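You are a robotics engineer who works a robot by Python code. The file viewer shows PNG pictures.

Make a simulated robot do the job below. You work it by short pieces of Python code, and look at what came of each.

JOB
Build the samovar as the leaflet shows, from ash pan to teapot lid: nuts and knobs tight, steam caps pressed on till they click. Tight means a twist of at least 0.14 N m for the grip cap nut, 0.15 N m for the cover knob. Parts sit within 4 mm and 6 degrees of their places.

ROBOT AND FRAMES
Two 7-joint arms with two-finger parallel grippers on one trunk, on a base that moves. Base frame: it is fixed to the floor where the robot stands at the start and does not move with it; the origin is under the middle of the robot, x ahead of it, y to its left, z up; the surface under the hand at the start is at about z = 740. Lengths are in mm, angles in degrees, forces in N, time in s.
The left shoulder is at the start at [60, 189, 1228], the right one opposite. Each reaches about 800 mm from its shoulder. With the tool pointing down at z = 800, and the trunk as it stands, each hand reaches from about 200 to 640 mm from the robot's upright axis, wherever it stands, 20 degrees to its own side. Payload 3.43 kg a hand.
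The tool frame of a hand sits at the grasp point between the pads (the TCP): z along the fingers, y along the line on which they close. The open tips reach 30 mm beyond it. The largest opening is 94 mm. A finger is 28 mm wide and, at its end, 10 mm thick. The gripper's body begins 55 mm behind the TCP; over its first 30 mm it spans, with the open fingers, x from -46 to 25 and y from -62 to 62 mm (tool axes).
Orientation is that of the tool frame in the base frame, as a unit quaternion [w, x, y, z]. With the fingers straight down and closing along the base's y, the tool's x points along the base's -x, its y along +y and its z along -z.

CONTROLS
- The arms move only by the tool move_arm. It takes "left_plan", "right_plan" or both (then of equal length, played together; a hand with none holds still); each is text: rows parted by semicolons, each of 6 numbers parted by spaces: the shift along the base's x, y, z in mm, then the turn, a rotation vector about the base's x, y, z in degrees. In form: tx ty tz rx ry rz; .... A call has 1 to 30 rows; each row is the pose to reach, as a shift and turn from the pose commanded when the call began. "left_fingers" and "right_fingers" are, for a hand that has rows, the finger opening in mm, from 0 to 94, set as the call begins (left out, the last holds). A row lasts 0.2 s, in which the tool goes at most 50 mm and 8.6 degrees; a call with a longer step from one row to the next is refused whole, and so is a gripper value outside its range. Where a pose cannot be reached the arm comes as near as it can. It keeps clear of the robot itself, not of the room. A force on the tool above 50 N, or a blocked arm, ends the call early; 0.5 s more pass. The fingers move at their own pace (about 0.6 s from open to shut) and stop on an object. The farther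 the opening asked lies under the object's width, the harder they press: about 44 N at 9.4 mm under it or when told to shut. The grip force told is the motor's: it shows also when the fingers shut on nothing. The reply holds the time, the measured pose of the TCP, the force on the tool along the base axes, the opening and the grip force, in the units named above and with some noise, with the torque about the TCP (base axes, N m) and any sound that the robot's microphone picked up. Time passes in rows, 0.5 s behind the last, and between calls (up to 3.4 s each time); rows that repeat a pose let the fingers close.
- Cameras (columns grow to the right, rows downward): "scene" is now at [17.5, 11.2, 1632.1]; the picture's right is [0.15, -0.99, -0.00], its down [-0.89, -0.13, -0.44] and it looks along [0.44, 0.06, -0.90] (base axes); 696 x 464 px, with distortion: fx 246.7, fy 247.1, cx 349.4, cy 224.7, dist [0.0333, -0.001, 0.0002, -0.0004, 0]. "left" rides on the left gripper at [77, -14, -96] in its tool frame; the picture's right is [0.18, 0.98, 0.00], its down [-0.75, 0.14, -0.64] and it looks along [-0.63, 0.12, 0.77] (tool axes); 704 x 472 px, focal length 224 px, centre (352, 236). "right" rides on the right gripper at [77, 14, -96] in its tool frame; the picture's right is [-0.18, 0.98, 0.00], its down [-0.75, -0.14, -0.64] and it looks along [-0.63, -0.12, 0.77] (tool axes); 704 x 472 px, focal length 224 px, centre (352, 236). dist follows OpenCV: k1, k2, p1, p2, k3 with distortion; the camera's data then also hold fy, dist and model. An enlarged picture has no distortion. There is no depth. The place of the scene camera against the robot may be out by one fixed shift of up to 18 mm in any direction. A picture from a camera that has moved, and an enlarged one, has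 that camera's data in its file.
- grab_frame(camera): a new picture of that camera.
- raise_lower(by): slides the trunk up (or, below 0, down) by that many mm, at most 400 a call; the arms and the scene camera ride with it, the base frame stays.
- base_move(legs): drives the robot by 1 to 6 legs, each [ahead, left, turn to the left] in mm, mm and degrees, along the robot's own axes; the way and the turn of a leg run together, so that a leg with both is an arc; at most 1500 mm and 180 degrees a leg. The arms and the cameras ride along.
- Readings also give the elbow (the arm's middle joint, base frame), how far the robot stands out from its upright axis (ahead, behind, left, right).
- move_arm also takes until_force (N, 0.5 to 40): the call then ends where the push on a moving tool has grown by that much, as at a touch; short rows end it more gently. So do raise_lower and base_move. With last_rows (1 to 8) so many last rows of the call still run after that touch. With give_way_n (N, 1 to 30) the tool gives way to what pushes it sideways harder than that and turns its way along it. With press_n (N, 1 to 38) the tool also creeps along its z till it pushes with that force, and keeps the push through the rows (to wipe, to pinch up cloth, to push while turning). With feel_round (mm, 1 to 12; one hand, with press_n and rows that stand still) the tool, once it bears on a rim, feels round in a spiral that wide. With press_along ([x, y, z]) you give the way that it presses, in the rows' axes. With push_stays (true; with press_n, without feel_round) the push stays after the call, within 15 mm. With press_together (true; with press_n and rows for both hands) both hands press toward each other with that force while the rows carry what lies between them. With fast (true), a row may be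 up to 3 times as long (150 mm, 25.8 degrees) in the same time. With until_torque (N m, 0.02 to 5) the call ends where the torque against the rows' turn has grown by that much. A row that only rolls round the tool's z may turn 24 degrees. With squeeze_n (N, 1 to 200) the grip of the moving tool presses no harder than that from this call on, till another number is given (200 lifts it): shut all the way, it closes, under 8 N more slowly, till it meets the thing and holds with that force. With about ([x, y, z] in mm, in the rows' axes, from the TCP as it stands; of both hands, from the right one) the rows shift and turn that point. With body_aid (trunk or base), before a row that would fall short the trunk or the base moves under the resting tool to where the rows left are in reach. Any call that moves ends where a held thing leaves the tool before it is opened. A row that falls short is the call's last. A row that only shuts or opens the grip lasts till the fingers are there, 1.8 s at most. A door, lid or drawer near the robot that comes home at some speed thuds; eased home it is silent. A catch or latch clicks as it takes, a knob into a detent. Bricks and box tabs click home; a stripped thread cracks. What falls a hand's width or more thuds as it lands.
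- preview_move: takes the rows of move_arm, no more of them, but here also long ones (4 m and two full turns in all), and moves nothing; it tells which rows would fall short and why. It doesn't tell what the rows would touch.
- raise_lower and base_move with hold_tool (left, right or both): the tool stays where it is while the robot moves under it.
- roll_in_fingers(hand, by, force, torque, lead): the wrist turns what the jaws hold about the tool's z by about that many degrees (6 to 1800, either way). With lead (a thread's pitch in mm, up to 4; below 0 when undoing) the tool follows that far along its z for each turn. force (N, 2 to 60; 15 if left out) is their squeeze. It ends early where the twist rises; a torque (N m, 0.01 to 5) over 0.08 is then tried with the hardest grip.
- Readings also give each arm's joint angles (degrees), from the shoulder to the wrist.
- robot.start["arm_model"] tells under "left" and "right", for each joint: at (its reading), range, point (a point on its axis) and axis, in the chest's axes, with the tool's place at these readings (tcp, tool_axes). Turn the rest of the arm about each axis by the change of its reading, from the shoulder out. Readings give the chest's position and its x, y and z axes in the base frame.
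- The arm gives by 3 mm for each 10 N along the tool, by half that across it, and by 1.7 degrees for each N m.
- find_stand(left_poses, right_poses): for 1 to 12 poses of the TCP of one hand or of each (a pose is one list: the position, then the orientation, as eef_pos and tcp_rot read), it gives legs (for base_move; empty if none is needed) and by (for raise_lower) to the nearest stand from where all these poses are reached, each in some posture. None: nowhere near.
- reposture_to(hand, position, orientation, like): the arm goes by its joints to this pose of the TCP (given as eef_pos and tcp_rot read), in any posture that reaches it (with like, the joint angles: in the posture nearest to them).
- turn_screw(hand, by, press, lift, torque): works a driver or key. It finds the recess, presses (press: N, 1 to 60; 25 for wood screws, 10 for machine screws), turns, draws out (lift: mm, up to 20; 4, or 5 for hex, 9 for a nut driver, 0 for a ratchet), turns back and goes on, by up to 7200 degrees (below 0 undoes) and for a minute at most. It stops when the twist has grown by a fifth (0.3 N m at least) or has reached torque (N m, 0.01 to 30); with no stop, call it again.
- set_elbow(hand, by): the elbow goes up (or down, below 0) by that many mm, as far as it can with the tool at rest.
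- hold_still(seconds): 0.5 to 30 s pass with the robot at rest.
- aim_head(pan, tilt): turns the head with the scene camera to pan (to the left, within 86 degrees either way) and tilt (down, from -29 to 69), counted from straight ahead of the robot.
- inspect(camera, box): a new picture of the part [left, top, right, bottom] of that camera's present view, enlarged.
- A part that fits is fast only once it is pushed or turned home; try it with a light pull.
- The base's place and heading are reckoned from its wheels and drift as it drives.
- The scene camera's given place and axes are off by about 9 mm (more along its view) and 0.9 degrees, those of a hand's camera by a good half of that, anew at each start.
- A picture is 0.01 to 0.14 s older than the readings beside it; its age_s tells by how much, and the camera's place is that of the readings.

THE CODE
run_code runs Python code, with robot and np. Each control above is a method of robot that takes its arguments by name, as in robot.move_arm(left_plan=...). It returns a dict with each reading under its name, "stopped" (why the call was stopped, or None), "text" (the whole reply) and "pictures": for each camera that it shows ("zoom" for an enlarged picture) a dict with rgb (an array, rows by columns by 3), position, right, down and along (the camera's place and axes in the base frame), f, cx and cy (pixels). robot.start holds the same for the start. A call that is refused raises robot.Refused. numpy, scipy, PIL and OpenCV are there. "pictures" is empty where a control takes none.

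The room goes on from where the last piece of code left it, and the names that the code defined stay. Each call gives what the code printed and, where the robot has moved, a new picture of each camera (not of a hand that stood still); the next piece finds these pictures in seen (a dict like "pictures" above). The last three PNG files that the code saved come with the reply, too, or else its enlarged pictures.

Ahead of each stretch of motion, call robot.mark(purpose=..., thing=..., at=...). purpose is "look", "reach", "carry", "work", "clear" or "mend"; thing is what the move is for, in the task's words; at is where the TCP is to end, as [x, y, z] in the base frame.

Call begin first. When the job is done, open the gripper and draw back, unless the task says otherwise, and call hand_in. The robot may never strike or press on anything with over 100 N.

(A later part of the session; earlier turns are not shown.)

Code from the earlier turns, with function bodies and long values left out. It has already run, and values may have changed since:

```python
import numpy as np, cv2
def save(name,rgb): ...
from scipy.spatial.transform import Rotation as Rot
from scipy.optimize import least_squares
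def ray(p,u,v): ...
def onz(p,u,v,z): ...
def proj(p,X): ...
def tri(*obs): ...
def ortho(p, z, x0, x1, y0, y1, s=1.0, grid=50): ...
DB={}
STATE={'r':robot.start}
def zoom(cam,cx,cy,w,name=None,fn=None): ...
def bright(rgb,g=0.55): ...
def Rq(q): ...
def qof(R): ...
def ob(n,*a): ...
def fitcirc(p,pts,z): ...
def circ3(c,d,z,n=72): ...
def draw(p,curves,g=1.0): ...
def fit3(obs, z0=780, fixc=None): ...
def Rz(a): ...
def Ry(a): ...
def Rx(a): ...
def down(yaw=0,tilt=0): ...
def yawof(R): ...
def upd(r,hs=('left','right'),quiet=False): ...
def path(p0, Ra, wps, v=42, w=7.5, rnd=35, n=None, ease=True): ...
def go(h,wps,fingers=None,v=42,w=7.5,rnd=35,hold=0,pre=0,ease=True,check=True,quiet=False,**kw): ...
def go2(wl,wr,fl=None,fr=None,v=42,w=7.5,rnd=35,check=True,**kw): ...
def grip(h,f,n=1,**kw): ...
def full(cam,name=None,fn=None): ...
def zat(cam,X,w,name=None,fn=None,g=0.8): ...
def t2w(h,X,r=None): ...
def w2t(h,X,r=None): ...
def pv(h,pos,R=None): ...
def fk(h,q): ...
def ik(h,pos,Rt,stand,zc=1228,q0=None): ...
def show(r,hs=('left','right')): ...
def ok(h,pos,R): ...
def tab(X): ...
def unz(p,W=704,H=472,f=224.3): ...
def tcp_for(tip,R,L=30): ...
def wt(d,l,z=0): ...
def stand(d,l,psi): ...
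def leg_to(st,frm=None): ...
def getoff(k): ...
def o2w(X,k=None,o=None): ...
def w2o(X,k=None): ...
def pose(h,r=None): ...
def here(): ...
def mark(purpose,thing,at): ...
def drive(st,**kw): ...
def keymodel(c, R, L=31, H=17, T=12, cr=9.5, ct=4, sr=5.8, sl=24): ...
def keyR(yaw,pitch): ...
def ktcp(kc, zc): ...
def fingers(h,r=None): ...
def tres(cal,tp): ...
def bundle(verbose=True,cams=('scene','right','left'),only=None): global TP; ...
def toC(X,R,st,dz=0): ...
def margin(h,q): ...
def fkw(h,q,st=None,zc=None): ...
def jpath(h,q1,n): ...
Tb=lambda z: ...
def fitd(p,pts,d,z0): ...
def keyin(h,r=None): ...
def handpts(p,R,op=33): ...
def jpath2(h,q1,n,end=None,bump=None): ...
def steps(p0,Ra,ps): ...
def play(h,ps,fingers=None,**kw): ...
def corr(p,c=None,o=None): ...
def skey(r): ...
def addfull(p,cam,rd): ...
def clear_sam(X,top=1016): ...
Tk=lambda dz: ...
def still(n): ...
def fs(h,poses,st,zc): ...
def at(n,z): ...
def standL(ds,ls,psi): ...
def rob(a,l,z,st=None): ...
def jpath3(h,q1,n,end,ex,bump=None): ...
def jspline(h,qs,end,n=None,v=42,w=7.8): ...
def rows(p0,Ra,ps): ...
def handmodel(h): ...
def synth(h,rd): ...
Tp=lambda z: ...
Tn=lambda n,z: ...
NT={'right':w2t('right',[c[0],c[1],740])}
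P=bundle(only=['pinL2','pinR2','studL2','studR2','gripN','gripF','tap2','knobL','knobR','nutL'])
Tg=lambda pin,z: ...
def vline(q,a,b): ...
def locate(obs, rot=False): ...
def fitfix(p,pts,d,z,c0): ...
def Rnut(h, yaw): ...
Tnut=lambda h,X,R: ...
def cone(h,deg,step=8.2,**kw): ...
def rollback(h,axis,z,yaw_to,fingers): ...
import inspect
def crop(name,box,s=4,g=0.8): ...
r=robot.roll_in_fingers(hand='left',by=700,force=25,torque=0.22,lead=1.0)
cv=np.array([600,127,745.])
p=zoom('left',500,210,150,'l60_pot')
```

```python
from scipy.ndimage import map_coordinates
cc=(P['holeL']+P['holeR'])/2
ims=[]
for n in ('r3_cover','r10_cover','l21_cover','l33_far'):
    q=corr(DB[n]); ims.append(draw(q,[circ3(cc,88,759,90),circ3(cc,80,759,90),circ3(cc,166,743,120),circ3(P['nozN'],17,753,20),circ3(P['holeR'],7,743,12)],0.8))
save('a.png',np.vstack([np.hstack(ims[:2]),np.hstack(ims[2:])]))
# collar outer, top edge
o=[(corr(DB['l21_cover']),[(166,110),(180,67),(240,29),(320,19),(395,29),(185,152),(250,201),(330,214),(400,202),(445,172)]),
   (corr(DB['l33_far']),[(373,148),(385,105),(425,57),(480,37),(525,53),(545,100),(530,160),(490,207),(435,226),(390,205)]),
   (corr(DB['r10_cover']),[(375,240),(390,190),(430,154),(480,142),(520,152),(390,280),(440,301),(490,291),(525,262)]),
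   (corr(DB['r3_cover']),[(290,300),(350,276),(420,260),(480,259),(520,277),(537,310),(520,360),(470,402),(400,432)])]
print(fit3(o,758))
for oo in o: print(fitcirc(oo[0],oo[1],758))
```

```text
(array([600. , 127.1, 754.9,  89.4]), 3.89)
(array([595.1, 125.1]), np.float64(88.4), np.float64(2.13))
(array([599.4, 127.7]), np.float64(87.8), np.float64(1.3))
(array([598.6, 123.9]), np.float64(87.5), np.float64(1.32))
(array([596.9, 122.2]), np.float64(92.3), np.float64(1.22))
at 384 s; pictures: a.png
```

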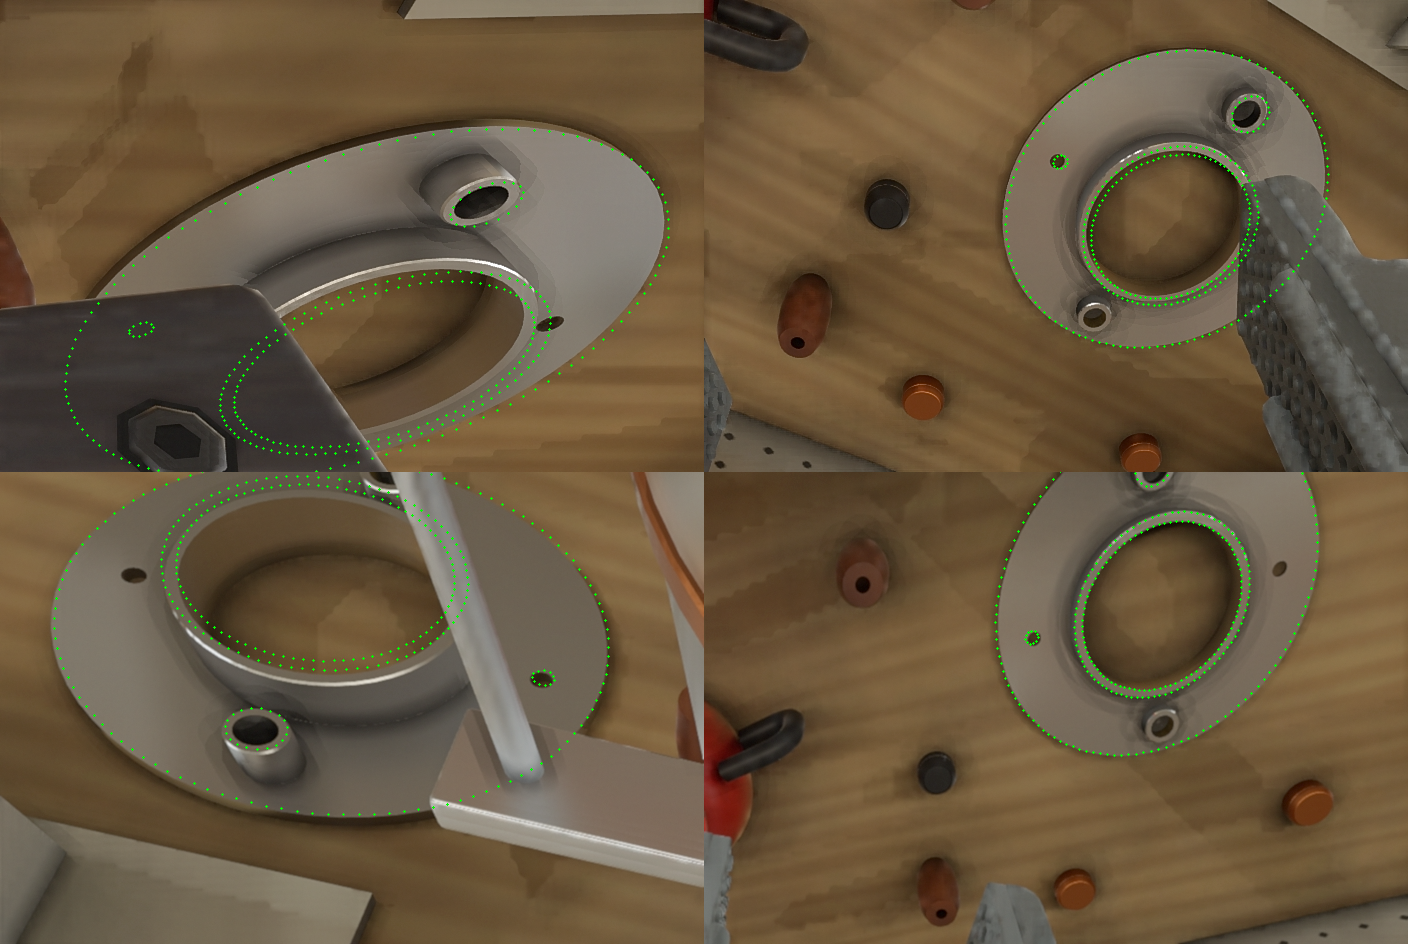

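```python
p,R=pose('left')
Rc=down(-60); cov=np.array([601.5,127.0,755])
hov=np.array([cov[0],cov[1],822.])
wps=[(p+[0,0,38],R),(wt(470,85,1030),down(-92)),(wt(565,190,930),down(-66)),(hov,Rc)]
ps=path(p,R,wps)
print(len(ps),[clear_sam(handpts(a,b,94)) for a,b in ps])
print(robot.preview_move(left_plan=rows(p,R,ps))['text'])
print(pv('left',[600,127,775],Rc)); print(pv('left',[329,-118,1075],Rc)); print(pv('left',[329,-118,1015],Rc))
```

```text
13 [(33, 65), (37, 60), (36, 91), (45, 67), (67, 76), (88, 60), (113, 43), (146, 18), (176, 6), (189, 11), (197, 12), (203, 12), (206, 12)]
every row is in reach
every row is in reach
every row is in reach
every row is in reach
at 384 s; pictures: scene
```

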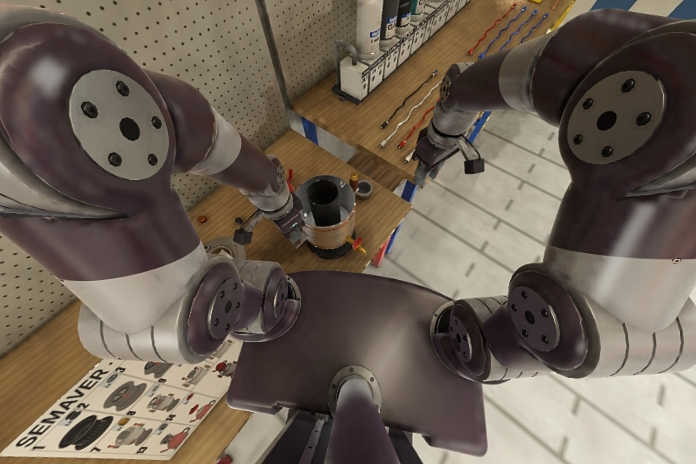

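```python
wps=[(p+[0,0,38],R),(wt(480,80,1030),down(-92)),(wt(575,175,940),down(-66)),(hov,Rc)]
mark('reach','cover ring',hov-[0,0,46])
go('left',wps,fingers=94)
f=full('left'); DB['l61_full']=f
p=zat('left',[600,127,750],300,'l61_cov','a.png')
q=corr(p); save('b.png',draw(q,[circ3(cc,88,755,90),circ3(cc,165,743,120),circ3(P['nozN'],18,753,20),circ3(P['holeR'],7,743,12),circ3(P['holeL'],7,743,12)],0.8))
```

```text
t 387.5 stopped: None | robot [83.0, 145.4, -71.9] chest z 1124.2
left [602.8 125.2 820.7] yaw -60.0 z [-0.001 -0.002 -1.   ] F [0.1, 0.2, 0.8] T [0.01, 0.0, -0.02] open 93.6 grip 0.0 q [64.1, 33.0, 33.6, 105.1, 0.8, 8.1, -55.1]
   left joints allow a turn about the tool's z of: [110.0, -230.0]
at 387 s; pictures: scene, left, a.png, b.png
```

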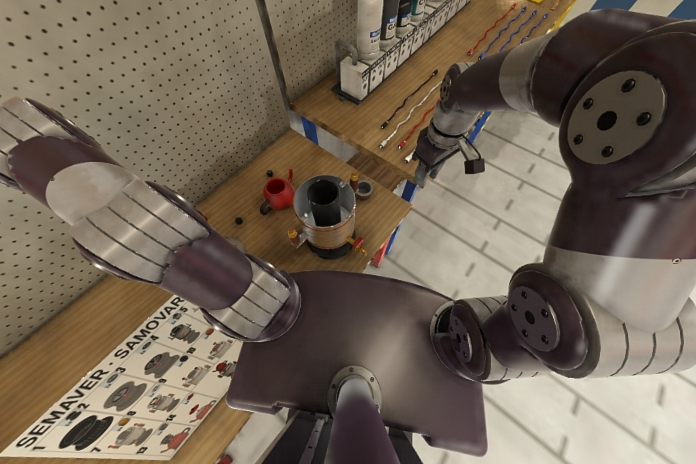

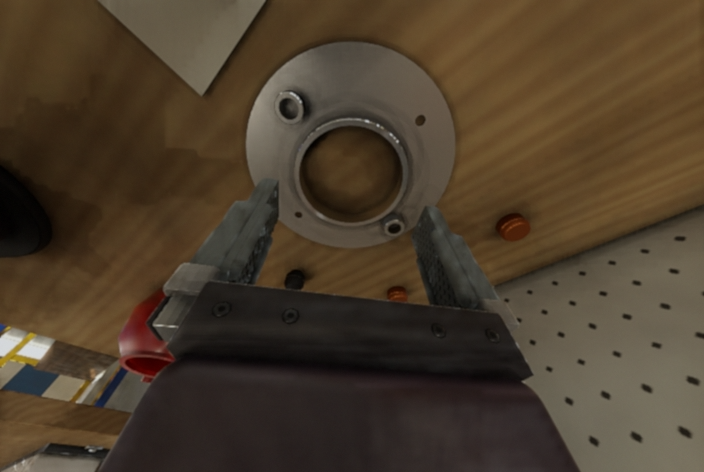

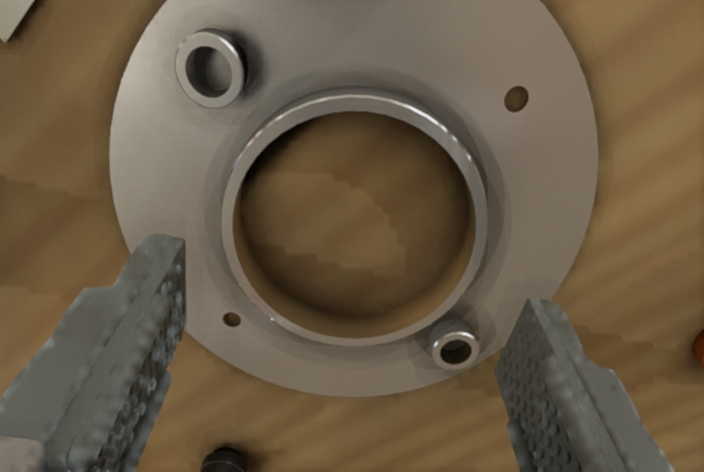

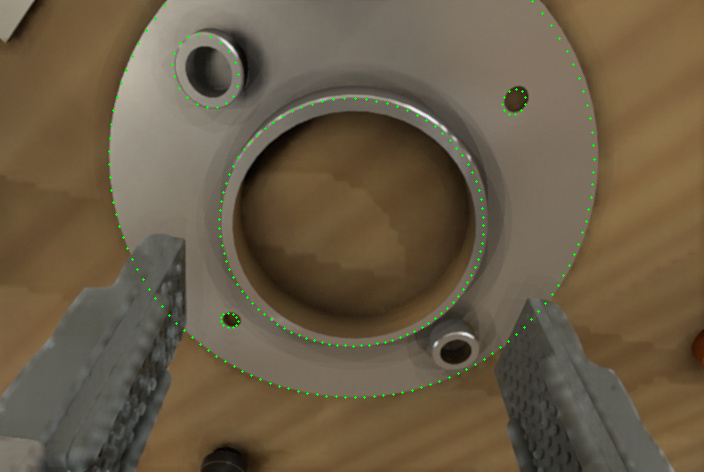

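```python
q=corr(DB['l61_cov'])
hL=onz(q,516,98.5,743.3); hR=onz(q,231.5,319.5,743.3); print(hL,hR,(hL+hR)/2,np.linalg.norm(hL-hR),np.degrees(np.arctan2(*(hL-hR)[[1,0]])))
print(fitcirc(q,[(222,225),(240,157),(290,111),(355,95),(425,113),(472,160),(487,220),(470,283),(420,329),(355,346),(290,331),(240,285)],755))
print(fitcirc(q,[(233,225),(250,168),(295,126),(355,111),(420,128),(462,168),(476,222),(460,280),(415,322),(355,338),(295,324),(250,282)],755))
cov=(hL+hR)/2
zat('scene',[329,-118,990],117,'s61_top','b.png')
zat('right',[329,-118,990],200,'r61_top','c.png')
go('left',[(np.array([cov[0],cov[1],791.]),Rc)],v=15)
p=zat('left',[600,127,750],300,'l62_cov','a.png')
```

```text
[610.22620241 191.03744717 743.3       ] [588.71547562  65.0504078  743.3       ] [599.47083901 128.04392748 743.3       ] 127.81019308543415 80.31088446950325
(array([600. , 127.8]), np.float64(88.8), np.float64(0.4))
(array([600.1, 127.8]), np.float64(81.0), np.float64(0.47))
t 388.6 stopped: None | robot [83.0, 145.4, -71.9] chest z 1124.2
left [598.  129.8 792.2] yaw -60.1 z [ 0.002 -0.001 -1.   ] F [0.5, -0.1, -0.7] T [-0.02, -0.03, 0.02] open 93.6 grip 0.0 q [64.7, 37.4, 35.6, 102.5, 1.1, 4.4, -56.0]
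   left joints allow a turn about the tool's z of: [280.0, -360.0]
at 389 s; pictures: scene, left, b.png, c.png, a.png
```

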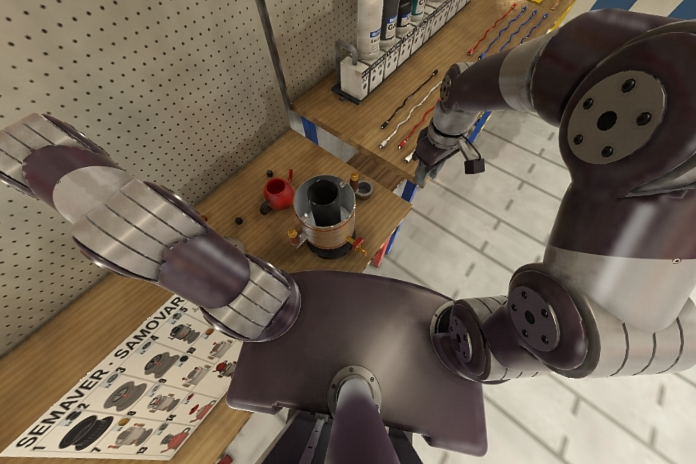

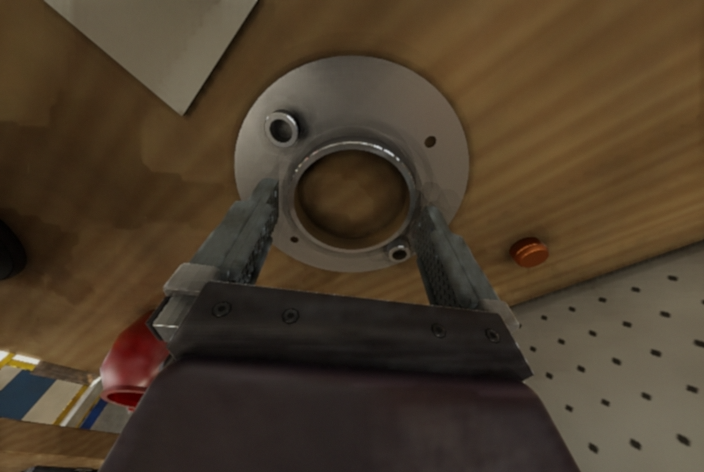

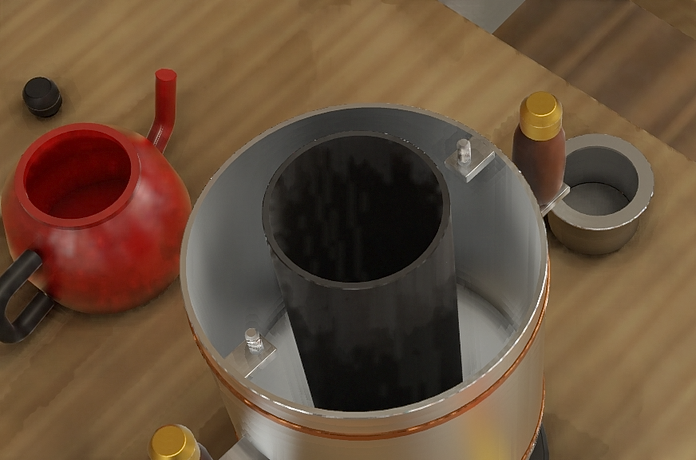

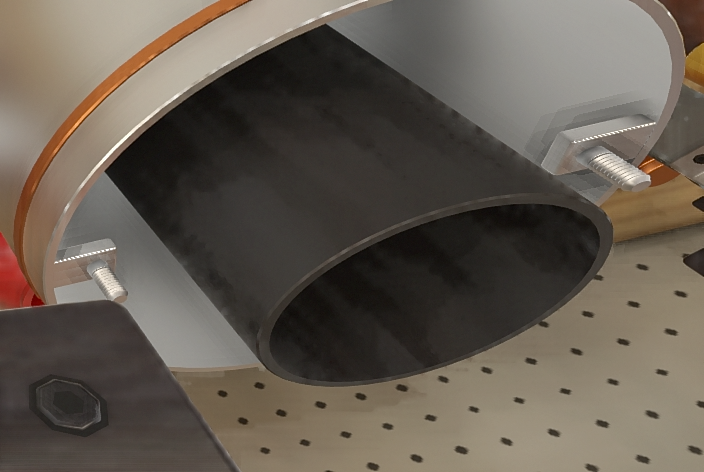

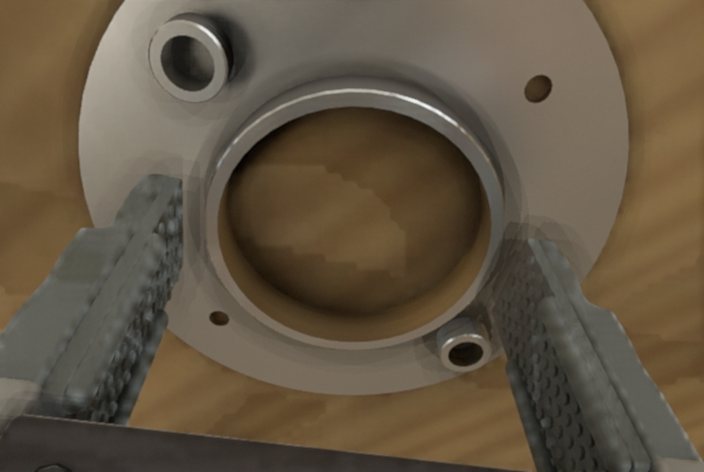

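```python
q=corr(DB['l62_cov'])
hL=onz(q,538,88.5,743.3); hR=onz(q,219,318,743.3); cov=(hL+hR)/2; print(hL,hR,cov,np.linalg.norm(hL-hR))
c2=fitcirc(q,[(217,225),(235,167),(285,122),(355,106),(425,124),(472,167),(490,225),(472,280),(425,323),(355,342),(290,327),(235,282)],755); print(c2)
print(w2t('left',cov),w2t('left',np.r_[c2[0],755]))
p,R=pose('left')
# finger pad corners as the model has them
pts=t2w('left',np.array([[14,46.8,30],[-14,46.8,30],[14,-46.8,30],[-14,-46.8,30]]))
print(proj(q,pts))
save('a.png',draw(q,[pts,circ3(cov,88.8,755,90),circ3(cov,81,755,90)],0.7))
```

```text
[610.36409503 191.66912222 743.3       ] [588.47569728  65.62089041 743.3       ] [599.41989616 128.64500632 743.3       ] 127.93458757741395
(array([599.8, 128. ]), np.float64(81.0), np.float64(0.49))
[-1.64471417  0.60330556 48.90353759] [-2.41335849  0.6239235  37.20485079]
[[525.16631213 234.4703342 ]
 [490.22503038 309.39057928]
 [186.61105721 176.18647275]
 [187.53599964 263.35875793]]
at 389 s; pictures: a.png
```

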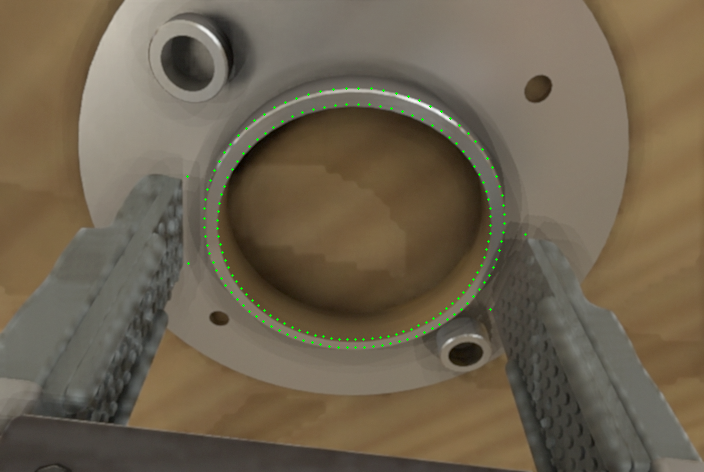

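```python
p,R=pose('left')
t=p+R.apply([-1.6,0.4,0]); t[2]=775.3
go('left',[(t,R)],v=5,until_force=4)
if STATE['r']['stopped'] is None:
    grip('left',0)
    p=zat('left',[600,127,750],300,'l63_cov','a.png')
```

```text
t 389.9 stopped: None | robot [83.0, 145.4, -71.9] chest z 1124.2
left [600.7 128.3 777. ] yaw -60.1 z [ 0.002 -0.001 -1.   ] F [0.2, 0.2, 0.1] T [-0.01, 0.01, 0.0] open 93.6 grip 0.0 q [64.6, 40.2, 36.0, 100.3, 1.3, 3.3, -56.1]
   left joints allow a turn about the tool's z of: [280.0, -360.0]
t 391.2 stopped: None | robot [83.0, 145.4, -71.9] chest z 1124.2
left [600.6 128.2 777. ] yaw -60.0 z [ 0.001  0.002 -1.   ] F [-0.6, 1.4, 3.4] T [0.01, -0.38, 0.06] open 86.9 grip 44.3 q [64.5, 40.3, 36.0, 100.3, 0.7, 3.4, -55.4]
   left_mean force: [0.14, 0.27, 1.17] | left joints allow a turn about the tool's z of: [280.0, -360.0]
at 391 s; pictures: scene, left, a.png
```

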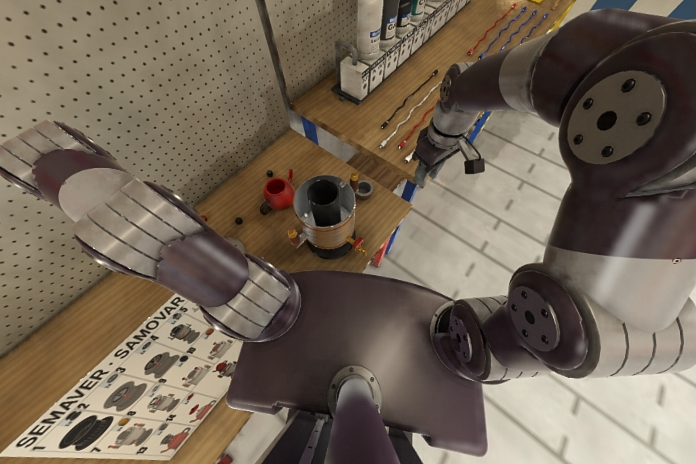

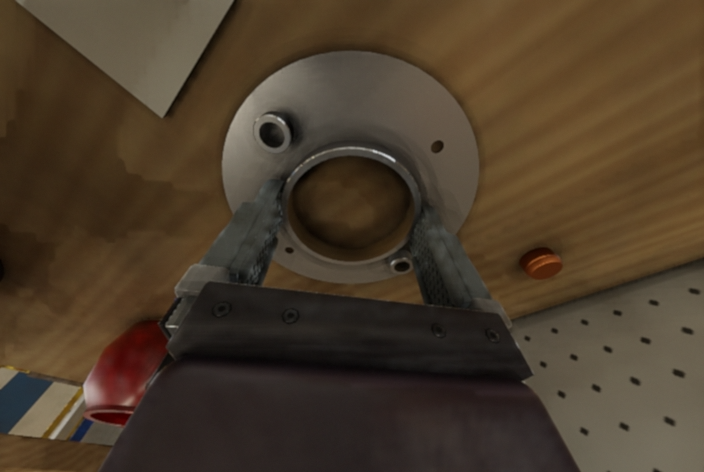

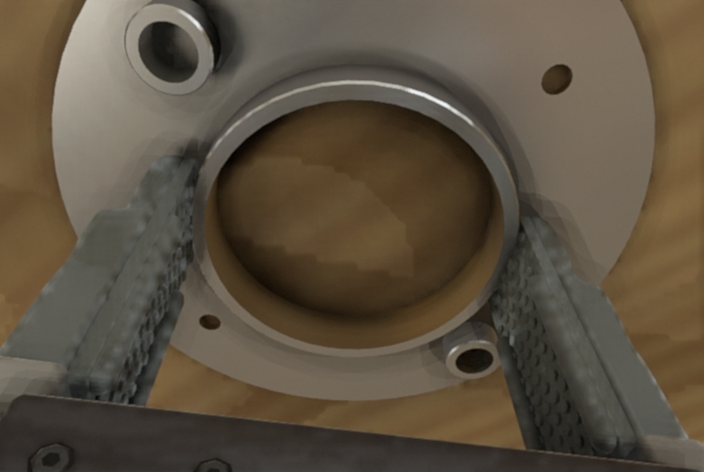

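```python
sc=corr(DB['s61_top']); rc=corr(DB['r61_top'])
sL=tri((sc,252,331.5),(rc,641,183)); sR=tri((sc,464,142.5),(rc,120.5,298)); print(sL,sR)
ang=lambda d: round(float(np.degrees(np.arctan2(d[1],d[0]))),2)
print((sL[0]+sR[0])/2,np.linalg.norm(sL[0]-sR[0]),ang(sL[0]-sR[0]))
for nm,c,a,b in (('scene',sc,(252,331.5),(464,142.5)),('right',rc,(641,183),(120.5,298))):
    for z in (993,995,997):
        A=onz(c,*a,z);B=onz(c,*b,z); print(nm,z,((A+B)/2).round(1),np.linalg.norm(A-B).round(1),ang(A-B))
chs=[(263,215),(280,165),(320,137),(365,131),(415,146),(445,180),(448,222),(420,265),(375,286),(330,287),(285,262)]
chr_=[(258,350),(275,305),(330,257),(400,222),(470,200),(540,193),(595,206),(612,240),(590,287),(530,330),(440,369),(350,386),(285,379)]
print(fit3([(sc,chs),(rc,chr_)],1016)); print(fitd(sc,chs,78,1016),fitd(rc,chr_,78,1016))
q=corr(DB['l63_cov'])
def covfit(q,h,hl,hr,nn,nf,col,out=()):
    # pose of the cover in the tool frame of hand h; cover frame: y along holes (to left hole), z up, origin at plate top
    p,R=pose(h); 
    def res(x):
        Rw=Rot.from_rotvec(np.radians([x[3],x[4],0]))*Rz(x[5]); c=x[:3]; r=[]
        for uv,X in ((hl,[0,64,0]),(hr,[0,-64,0]),(nn,[-64,0,9.8]),(nf,[64,0,9.8])):
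            if uv is not None: r+=list(proj(q,c+Rw.apply(X))[0]-np.array(uv))
        n=Rw.apply([0,0,1])
        for pts,zz,rad in ((col,11.7,40.5),(out,0,82.5)):
            for u,v in pts:
                o,d=ray(q,u,v); cz=c+n*zz; Xp=o+d*np.dot(cz-o,n)/np.dot(d,n); r.append((np.linalg.norm(Xp-cz)-rad)*q['f']/np.linalg.norm(Xp-o))
        return np.array(r)
    s=least_squares(res,np.r_[p+[0,0,-33],0,0,yawof(R)+50]); x=s.x
    Rw=Rot.from_rotvec(np.radians([x[3],x[4],0]))*Rz(x[5])
    print('cover',x.round(2),'res',np.abs(s.fun).max().round(1),'in tool',w2t(h,x[:3]).round(2))
    return x[:3],Rw
c,Rw=covfit(q,'left',(556.5,79),(209.5,322),(168,47),(472,358.5),[(204,225),(222,168),(280,118),(352,100),(425,117),(483,167),(504,230),(484,287),(430,331),(352,349),(280,330),(222,283)],[(52,120),(75,230),(350,400),(270,389),(430,389),(654,130),(635,228),(75,25),(633,25)])
```

```text
(array([336.67266344, -56.88871002, 995.87397528]), [1.8, 1.8]) (array([ 305.49939804, -179.66369092,  997.59512222]), [1.6, 1.6])
[ 321.08603074 -118.27620047  996.73454875] 126.68240113578473 75.75
scene 993 [ 321.3 -118.7  993. ] 127.8 76.27
scene 995 [ 320.5 -117.7  995. ] 127.4 76.27
scene 997 [ 319.6 -116.7  997. ] 126.9 76.27
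right 993 [ 329.5 -116.9  993. ] 128.7 76.8
right 995 [ 326.3 -118.1  995. ] 127.1 76.8
right 997 [ 323.  -119.3  997. ] 125.5 76.8
(array([ 321.1, -118.1, 1018.3,   76.6]), 2.83)
(array([ 322.9, -120.4, 1010.3]), 0.46) (array([ 327. , -118.1, 1015.9]), 0.88)
cover [ 6.0019e+02  1.2815e+02  7.4407e+02  4.3000e-01  2.9000e-01 -1.0150e+01] res 5.8 in tool [ 0.09 -0.41 32.93]
at 391 s; pictures: none, as the robot has not moved
```

```python
print([ (k,p['cam']) for k,p in DB.items() if 'cam' in p])
```

```text
[('s_base', 'scene'), ('s_pan', 'scene'), ('s_grate', 'scene'), ('r_base', 'right'), ('r_pan', 'right'), ('r_grate', 'right'), ('s_cover', 'scene'), ('r_cover', 'right'), ('r_caps', 'right'), ('s_foot', 'scene'), ('s_far', 'scene'), ('l_far', 'left'), ('l_corner', 'left'), ('l_side', 'left'), ('r1_pan', 'right'), ('r1_grate', 'right'), ('r1_cover', 'right'), ('r1_fing', 'right'), ('r2_pan', 'right'), ('r3_base', 'right'), ('r3_leaf', 'right'), ('r3_body', 'right'), ('r3_cover', 'right'), ('r3_strainer', 'right'), ('s_body', 'scene'), ('s_wall', 'scene'), ('r4_base', 'right'), ('l1_key', 'left'), ('l1_tap', 'left'), ('l1_body', 'left'), ('l1_cover', 'left'), ('l1_crown', 'left'), ('l1_full', 'left'), ('s_leg', 'scene'), ('r5_grate', 'right'), ('r5_pot', 'right'), ('r6_grate', 'right'), ('r6_nut', 'right'), ('r6_knob', 'right'), ('r7_base', 'right'), ('r8_base', 'right'), ('r9_base', 'right'), ('r10_lid', 'right'), ('r10_pot', 'right'), ('r10_cover', 'right'), ('r11_body', 'right'), ('r11_key', 'right'), ('r11_cover', 'right'), ('s2_body', 'scene'), ('s2_key', 'scene'), ('r11_key2', 'right'), ('r12_body', 'right'), ('l12_key', 'left'), ('l_scrA', 'left'), ('l_scrB', 'left'), ('r_scrA', 'right'), ('r_scrB', 'right'), ('l12_fing', 'left'), ('r12_key', 'right'), ('r13_key',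 'right'), ('l13_key', 'left'), ('r14_key', 'right'), ('l14_key', 'left'), ('r15_body', 'right'), ('r16_body', 'right'), ('l16_key', 'left'), ('s3_far', 'scene'), ('s3_base', 'scene'), ('l17_base', 'left'), ('l17_far', 'left'), ('r17_key', 'right'), ('l18_base', 'left'), ('s4_base', 'scene'), ('l19_base', 'left'), ('r20_body', 'right'), ('s5_body', 'scene'), ('l20_tap', 'left'), ('r20_tap', 'right'), ('s5_tap', 'scene'), ('r21_tap', 'right'), ('l21_tap', 'left'), ('l21_pin', 'left'), ('l21_cover', 'left'), ('r21_pin', 'right'), ('l22_tap', 'left'), ('l23_tap', 'left'), ('r23_tap', 'right'), ('l24_tap', 'left'), ('r24_pin', 'right'), ('s6_rh', 'scene'), ('s6_lh', 'scene'), ('l25_leaf', 'left'), ('l25_body', 'left'), ('r26_plug', 'right'), ('s7_nb', 'scene'), ('s7_plug', 'scene'), ('r26_far', 'right'), ('l26_far', 'left'), ('r27_plug', 'right'), ('r28_tubes', 'right'), ('r28_end', 'right'), ('r29_plug', 'right'), ('r30_tubes', 'right'), ('r31_nut', 'right'), ('r32_nut', 'right'), ('l33_far', 'left'), ('s8_body', 'scene'), ('r33_body', 'right'), ('l34_grip', 'left'), ('l35_grip', 'left'), ('l36_pin', 'left'), ('s9_pin', 'scene'), ('l37_pin', 'left'), ('l38_grip', 'left'), ('l38_far', 'left'), ('l38_key', 'left'), ('s10_pin', 'scene'), ('l39_grip', 'left'), ('l40_pin', 'left'), ('s11_body', 'scene'), ('r40_body', 'right'), ('r40_joint', 'right'), ('s11_joint', 'scene'), ('l40_joint', 'left'), ('l41_grip', 'left'), ('l42_grip', 'left'), ('l43_pin', 'left'), ('r43_pin', 'right'), ('l44_pin', 'left'), ('l45_grip', 'left'), ('l46_pin', 'left'), ('r47_pin', 'right'), ('l47_nut', 'left'), ('r48_pin', 'right'), ('r49_pin', 'right'), ('r50_pin', 'right'), ('r51_nut', 'right'), ('r52_nut', 'right'), ('l53_nut', 'left'), ('l54_nut', 'left'), ('l55_pin', 'left'), ('l56_pin', 'left'), ('r56_pin',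 'right'), ('s56_pin', 'scene'), ('l57_pin', 'left'), ('r57_pin', 'right'), ('l58_pin', 'left'), ('r58_pin', 'right'), ('r59_pin', 'right'), ('l59_pin', 'left'), ('r60_pin', 'right'), ('l60_pin', 'left'), ('l60_cov', 'left'), ('l60_pot', 'left'), ('s60_cov', 'scene'), ('l61_full', 'left'), ('l61_cov', 'left'), ('s61_top', 'scene'), ('r61_top', 'right'), ('l62_cov', 'left'), ('l63_cov', 'left')]
at 391 s; pictures: none, as the robot has not moved
```

```python
def sheet(names,fn,g=0.85,cols=2):
    ims=[]
    for n in names:
        im=bright((DB[n] if isinstance(n,str) else n)['rgb'],g); c=np.zeros((472,704,3),np.uint8); c[:im.shape[0],:im.shape[1]]=im; ims.append(c)
    while len(ims)%cols: ims.append(np.zeros((472,704,3),np.uint8))
    save(fn,np.vstack([np.hstack(ims[i:i+cols]) for i in range(0,len(ims),cols)]))
sheet(['r_base','r4_base','r9_base','l17_base'],'a.png')
sheet(['l25_leaf','r3_leaf',zoom('scene',185,350,130),zoom('scene',130,405,170)],'b.png')
import os,glob; print(glob.glob('*.png'))
```

```text
['a.png', 'c.png', 'b.png']
at 391 s; pictures: a.png, b.png
```

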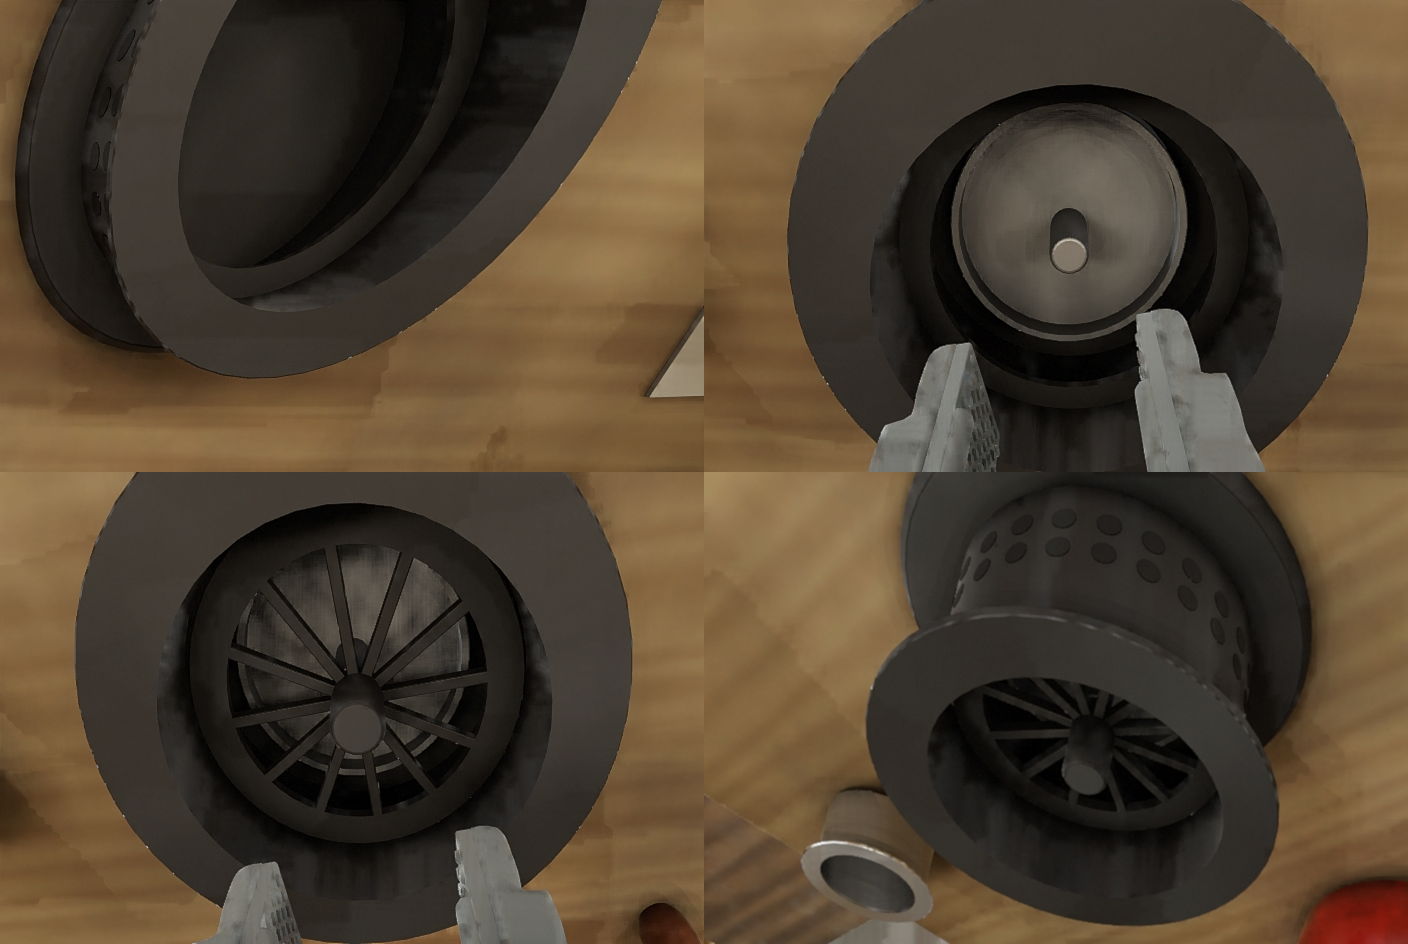

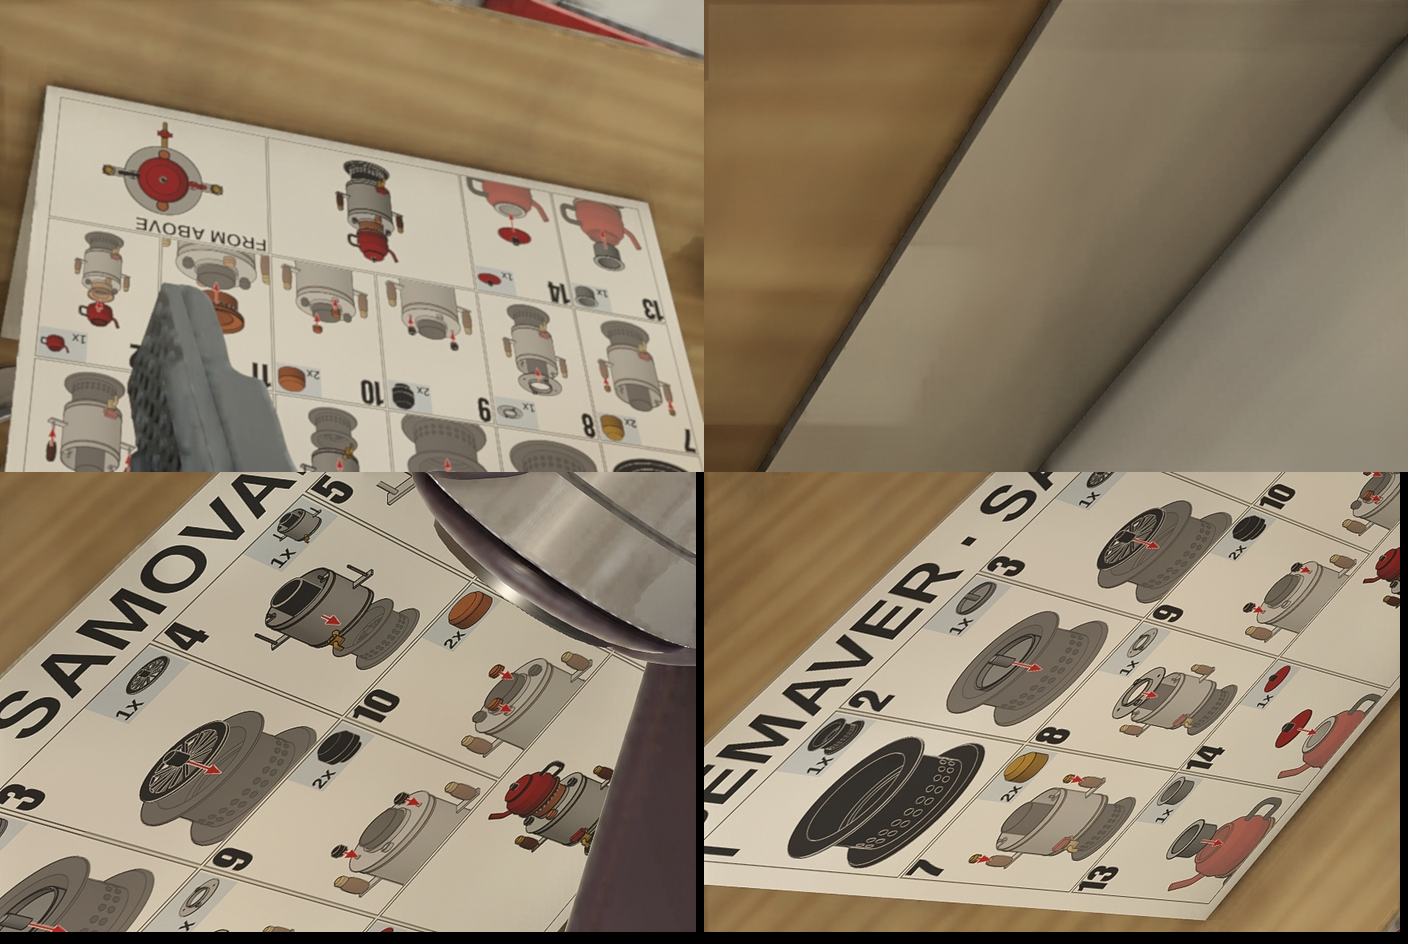

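```python
q=corr(DB['l17_base'])
row1=np.array([(990,541),(1022,523),(1064,518),(1109,524.5),(1153,542),(1191.5,570),(1221,604),(1240,637)])-[704,472]
row2=np.array([(984,569),(1016,551.5),(1058,546),(1104,552.5),(1148.5,570),(1187,598),(1217.5,631),(1237,663)])-[704,472]
print(fitcirc(q,[(866-704,720-472),(900-704,640-472),(1000-704,608-472),(1150-704,640-472),(1250-704,715-472),(1278-704,820-472),(1220-704,905-472),(1100-704,922-472),(950-704,860-472)],800))
for row in (row1,row2):
    def res(x):
        X=np.array([[x[0]+x[3]*np.cos(np.radians(x[4]+i*x[5])),x[1]+x[3]*np.sin(np.radians(x[4]+i*x[5])),x[2]] for i in range(len(row))])
        return np.r_[(proj(q,X)-row).ravel(),(x[0]-328)/3,(x[1]+120)/3]
    best=min((least_squares(res,[328,-120,770,55,a0,15]) for a0 in range(0,360,45)),key=lambda s:s.cost)
    x=best.x; print(x.round(2),np.abs(best.fun).max().round(1),[(round(x[4]+i*x[5],1)) for i in range(8)])
```

```text
(array([ 342.6, -154.5]), np.float64(180.3), np.float64(2.08))
[ 326.19 -120.85  767.09   60.53  166.62  -14.87] 1.4 [np.float64(166.6), np.float64(151.7), np.float64(136.9), np.float64(122.0), np.float64(107.1), np.float64(92.3), np.float64(77.4), np.float64(62.5)]
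[ 3.28000000e+02 -1.20000000e+02 -8.33422988e+08  7.19708999e+08
  2.84930000e+02  3.00000000e+00] 40.5 [np.float64(284.9), np.float64(287.9), np.float64(290.9), np.float64(293.9), np.float64(296.9), np.float64(299.9), np.float64(302.9), np.float64(305.9)]
at 391 s; pictures: none, as the robot has not moved
```

```python
p,R=pose('left'); CT=w2t('left',c); CR=R.inv()*Rw
S=np.array([326.7,-117.7,0]); Rcv=down(-63.3)
hov=np.array([S[0],S[1],1034.])-Rcv.apply(CT)
wps=[(p+[0,0,50],R),(wt(560,150,960),down(-61)),(wt(490,50,1075),down(-62)),(hov+[0,0,8],Rcv),(hov,Rcv)]
ps=path(p,R,wps,v=38)
rim=np.array([[83*np.cos(a),83*np.sin(a),37] for a in np.linspace(0,2*np.pi,24)])
print(len(ps),[clear_sam(a+b.apply(rim)) for a,b in ps]); print([clear_sam(handpts(a,b,90)) for a,b in ps])
print(robot.preview_move(left_plan=rows(p,R,ps))['text'],hov)
```

```text
17 [(187, 19), (184, 18), (173, 16), (160, 13), (149, 10), (136, 10), (116, 9), (90, 10), (64, 18), (39, 36), (21, 58), (22, 78), (22, 96), (22, 120), (22, 152), (19, 170), (14, 170)]
[(205, 11), (202, 10), (190, 8), (177, 6), (166, 3), (156, 25), (136, 52), (115, 78), (90, 92), (66, 92), (44, 105), (29, 94), (29, 127), (29, 158), (29, 182), (26, 199), (21, 199)]
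every row is in reach [ 327.10296488 -117.59977954 1066.92741606]
at 391 s; pictures: scene
```

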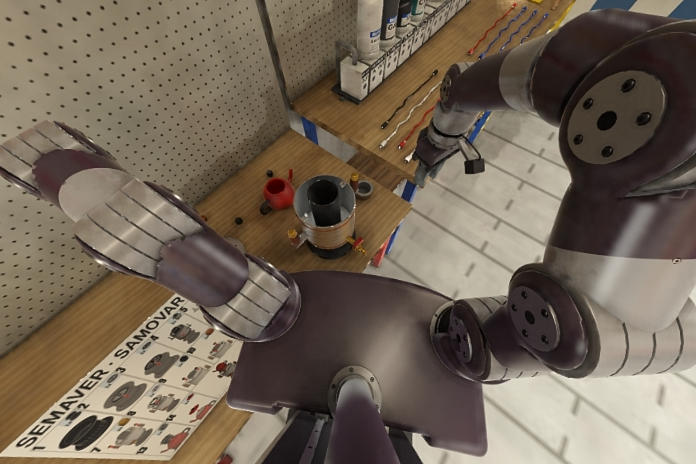

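```python
wps=[(p+[0,0,45],R),(wt(575,130,950),down(-61)),(wt(500,25,1078),down(-62)),(hov+[0,0,8],Rcv),(hov,Rcv)]
ps=path(p,R,wps,v=38); print([clear_sam(a+b.apply(rim)) for a,b in ps])
mark('carry','cover ring',hov-[0,0,51])
go('left',wps,v=38)
pl=zat('left',t2w('left',CT+[0,0,-7]),300,'l64_cov','a.png')
zat('right',[327,-118,1010],230,'r64_top','b.png')
zat('scene',[327,-118,1010],117,'s64_top','c.png')
```

```text
[(187, 19), (183, 19), (171, 20), (161, 21), (152, 26), (135, 28), (113, 29), (88, 32), (64, 43), (39, 56), (22, 76), (24, 94), (24, 110), (23, 126), (22, 153), (19, 170), (14, 170)]
t 394.9 stopped: None | robot [83.0, 145.4, -71.9] chest z 1128.3
left [ 326.1 -116.6 1066.2] yaw -63.5 z [ 0.002 -0.004 -1.   ] F [-0.2, 0.4, -2.1] T [0.03, -0.01, -0.02] open 86.9 grip 43.9 q [-11.5, -4.1, 16.6, 121.3, -0.2, 46.0, 18.0]
   left joints allow a turn about the tool's z of: [190.0, -150.0]
at 395 s; pictures: scene, left, a.png, b.png, c.png
```

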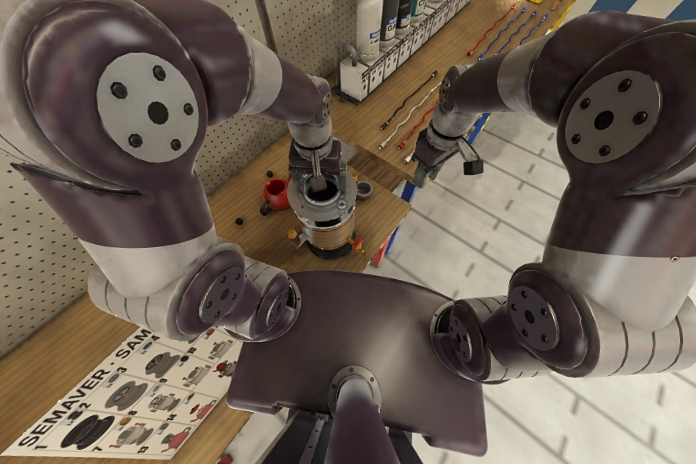

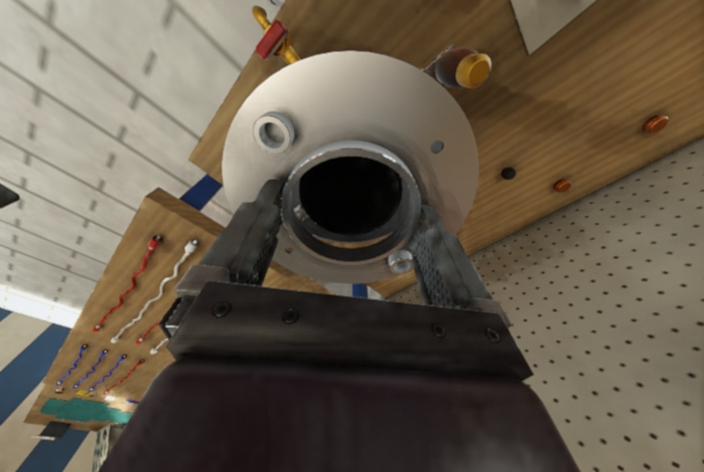

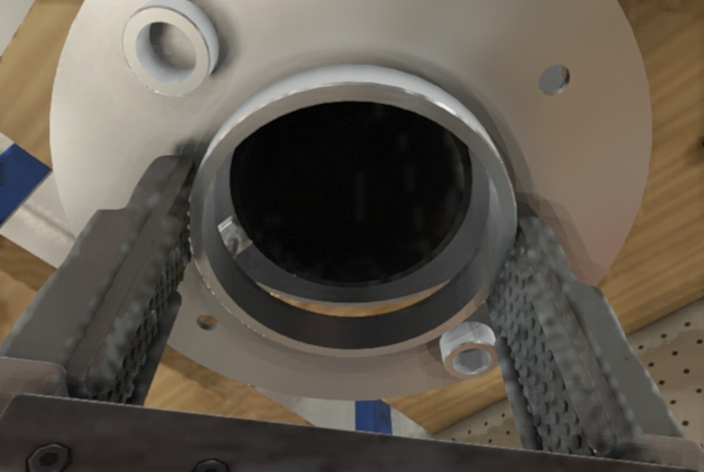

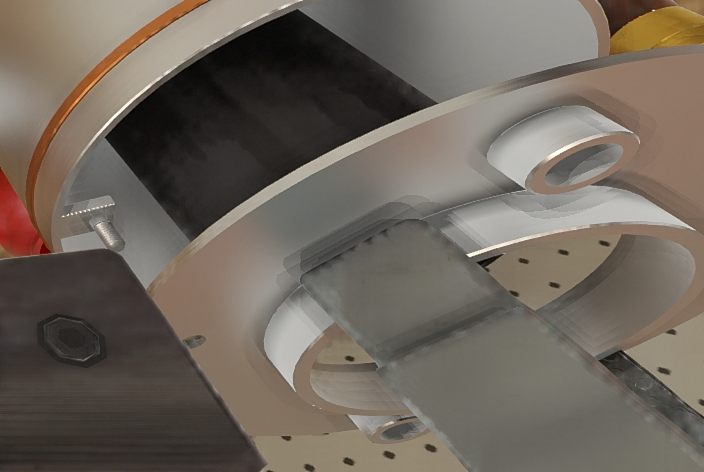

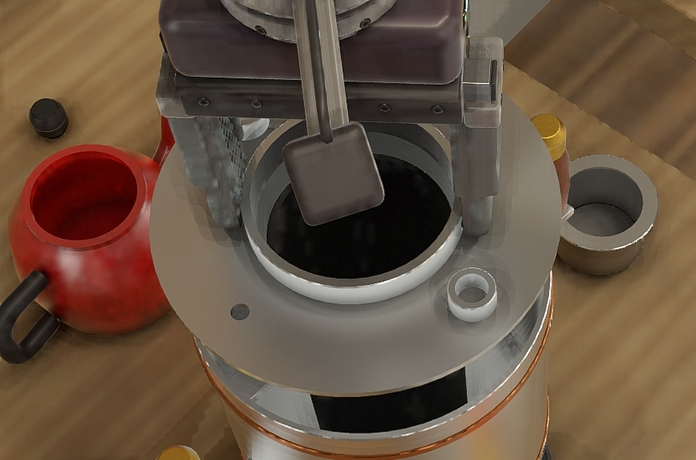

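```python
p2=zat('left',t2w('left',CT+[0,0,8]),150,'l64_in','a.png',g=0.55)
q=corr(DB['l64_cov'])
c,Rw=covfit(q,'left',(554,79.5),(206.5,322),(166,47.5),(469,359),[(201,225),(219,168),(277,119),(350,101),(422,117),(480,167),(501,230),(481,287),(427,331),(350,349),(277,330),(219,283)],[(50,120),(72,228),(350,400),(270,389),(430,388),(652,130),(632,228),(73,25),(630,25)])
q2=corr(p2)
save('b.png',draw(q2,[circ3(S,78,1016,120),circ3(S,72,1016,120),circ3(S,165,980,200),circ3(S+64*np.array([np.cos(np.radians(256.5)),np.sin(np.radians(256.5)),0]),4,995,10)],0.55))
```

```text
cover [ 3.25760e+02 -1.16960e+02  1.03321e+03  2.60000e-01  2.00000e-01
 -1.37400e+01] res 5.6 in tool [-3.000e-02 -4.700e-01  3.299e+01]
at 395 s; pictures: a.png, b.png
```

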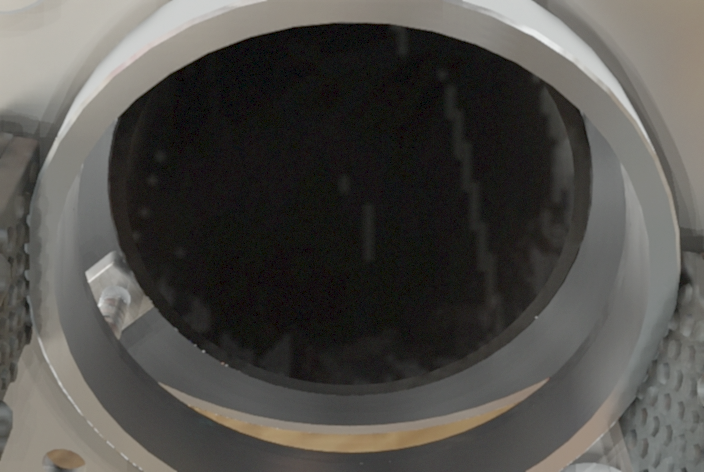

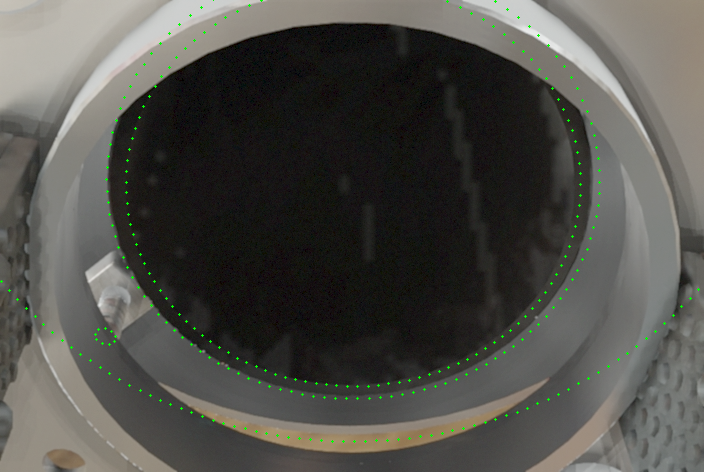

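```python
pts=[(118,120),(109,180),(118,245),(150,305),(200,349),(270,383),(350,395),(420,386),(490,356),(540,315),(578,255),(592,185),(583,115)]
for z in (1013,1016,1019): print(z,fitcirc(q2,pts,z))
print(fitd(q2,pts,78,1016),fitd(q2,pts,77,1016))
print(fitfix(q2,[(165,385),(250,416),(350,426),(450,415),(540,381)],160,980,S))
print(onz(q2,111,330,995), t2w('left',CT))
# from the right camera: plate rim and chimney flanks
qr=corr(DB['r64_top'])
save('b.png',draw(qr,[circ3(c,165,c[2],200),circ3(c,88.8,c[2]+11.7,100),circ3([327,-118.1],78,960,100),circ3([327,-118.1],78,990,100),circ3([327,-118.1],160,980,200),circ3(c+Rw.apply([0,-64,0]),7,c[2],12),circ3(c+Rw.apply([-64,0,0]),18,c[2]+9.8,24)],0.8))
```

```text
1013 (array([ 327.3, -119.2]), np.float64(78.4), np.float64(0.44))
1016 (array([ 326.3, -117.9]), np.float64(76.8), np.float64(0.43))
1019 (array([ 325.2, -116.5]), np.float64(75.3), np.float64(0.42))
(array([ 327.1, -118.9, 1013.7]), 0.43) (array([ 326.4, -118. , 1015.7]), 0.43)
(array([ 324.3, -116.4]), array([-0.6,  0.4,  0.2,  0.3, -0.5]))
[ 311.97661801 -177.82000876  995.        ] [ 325.75742211 -116.81796287 1033.27230714]
at 395 s; pictures: b.png
```

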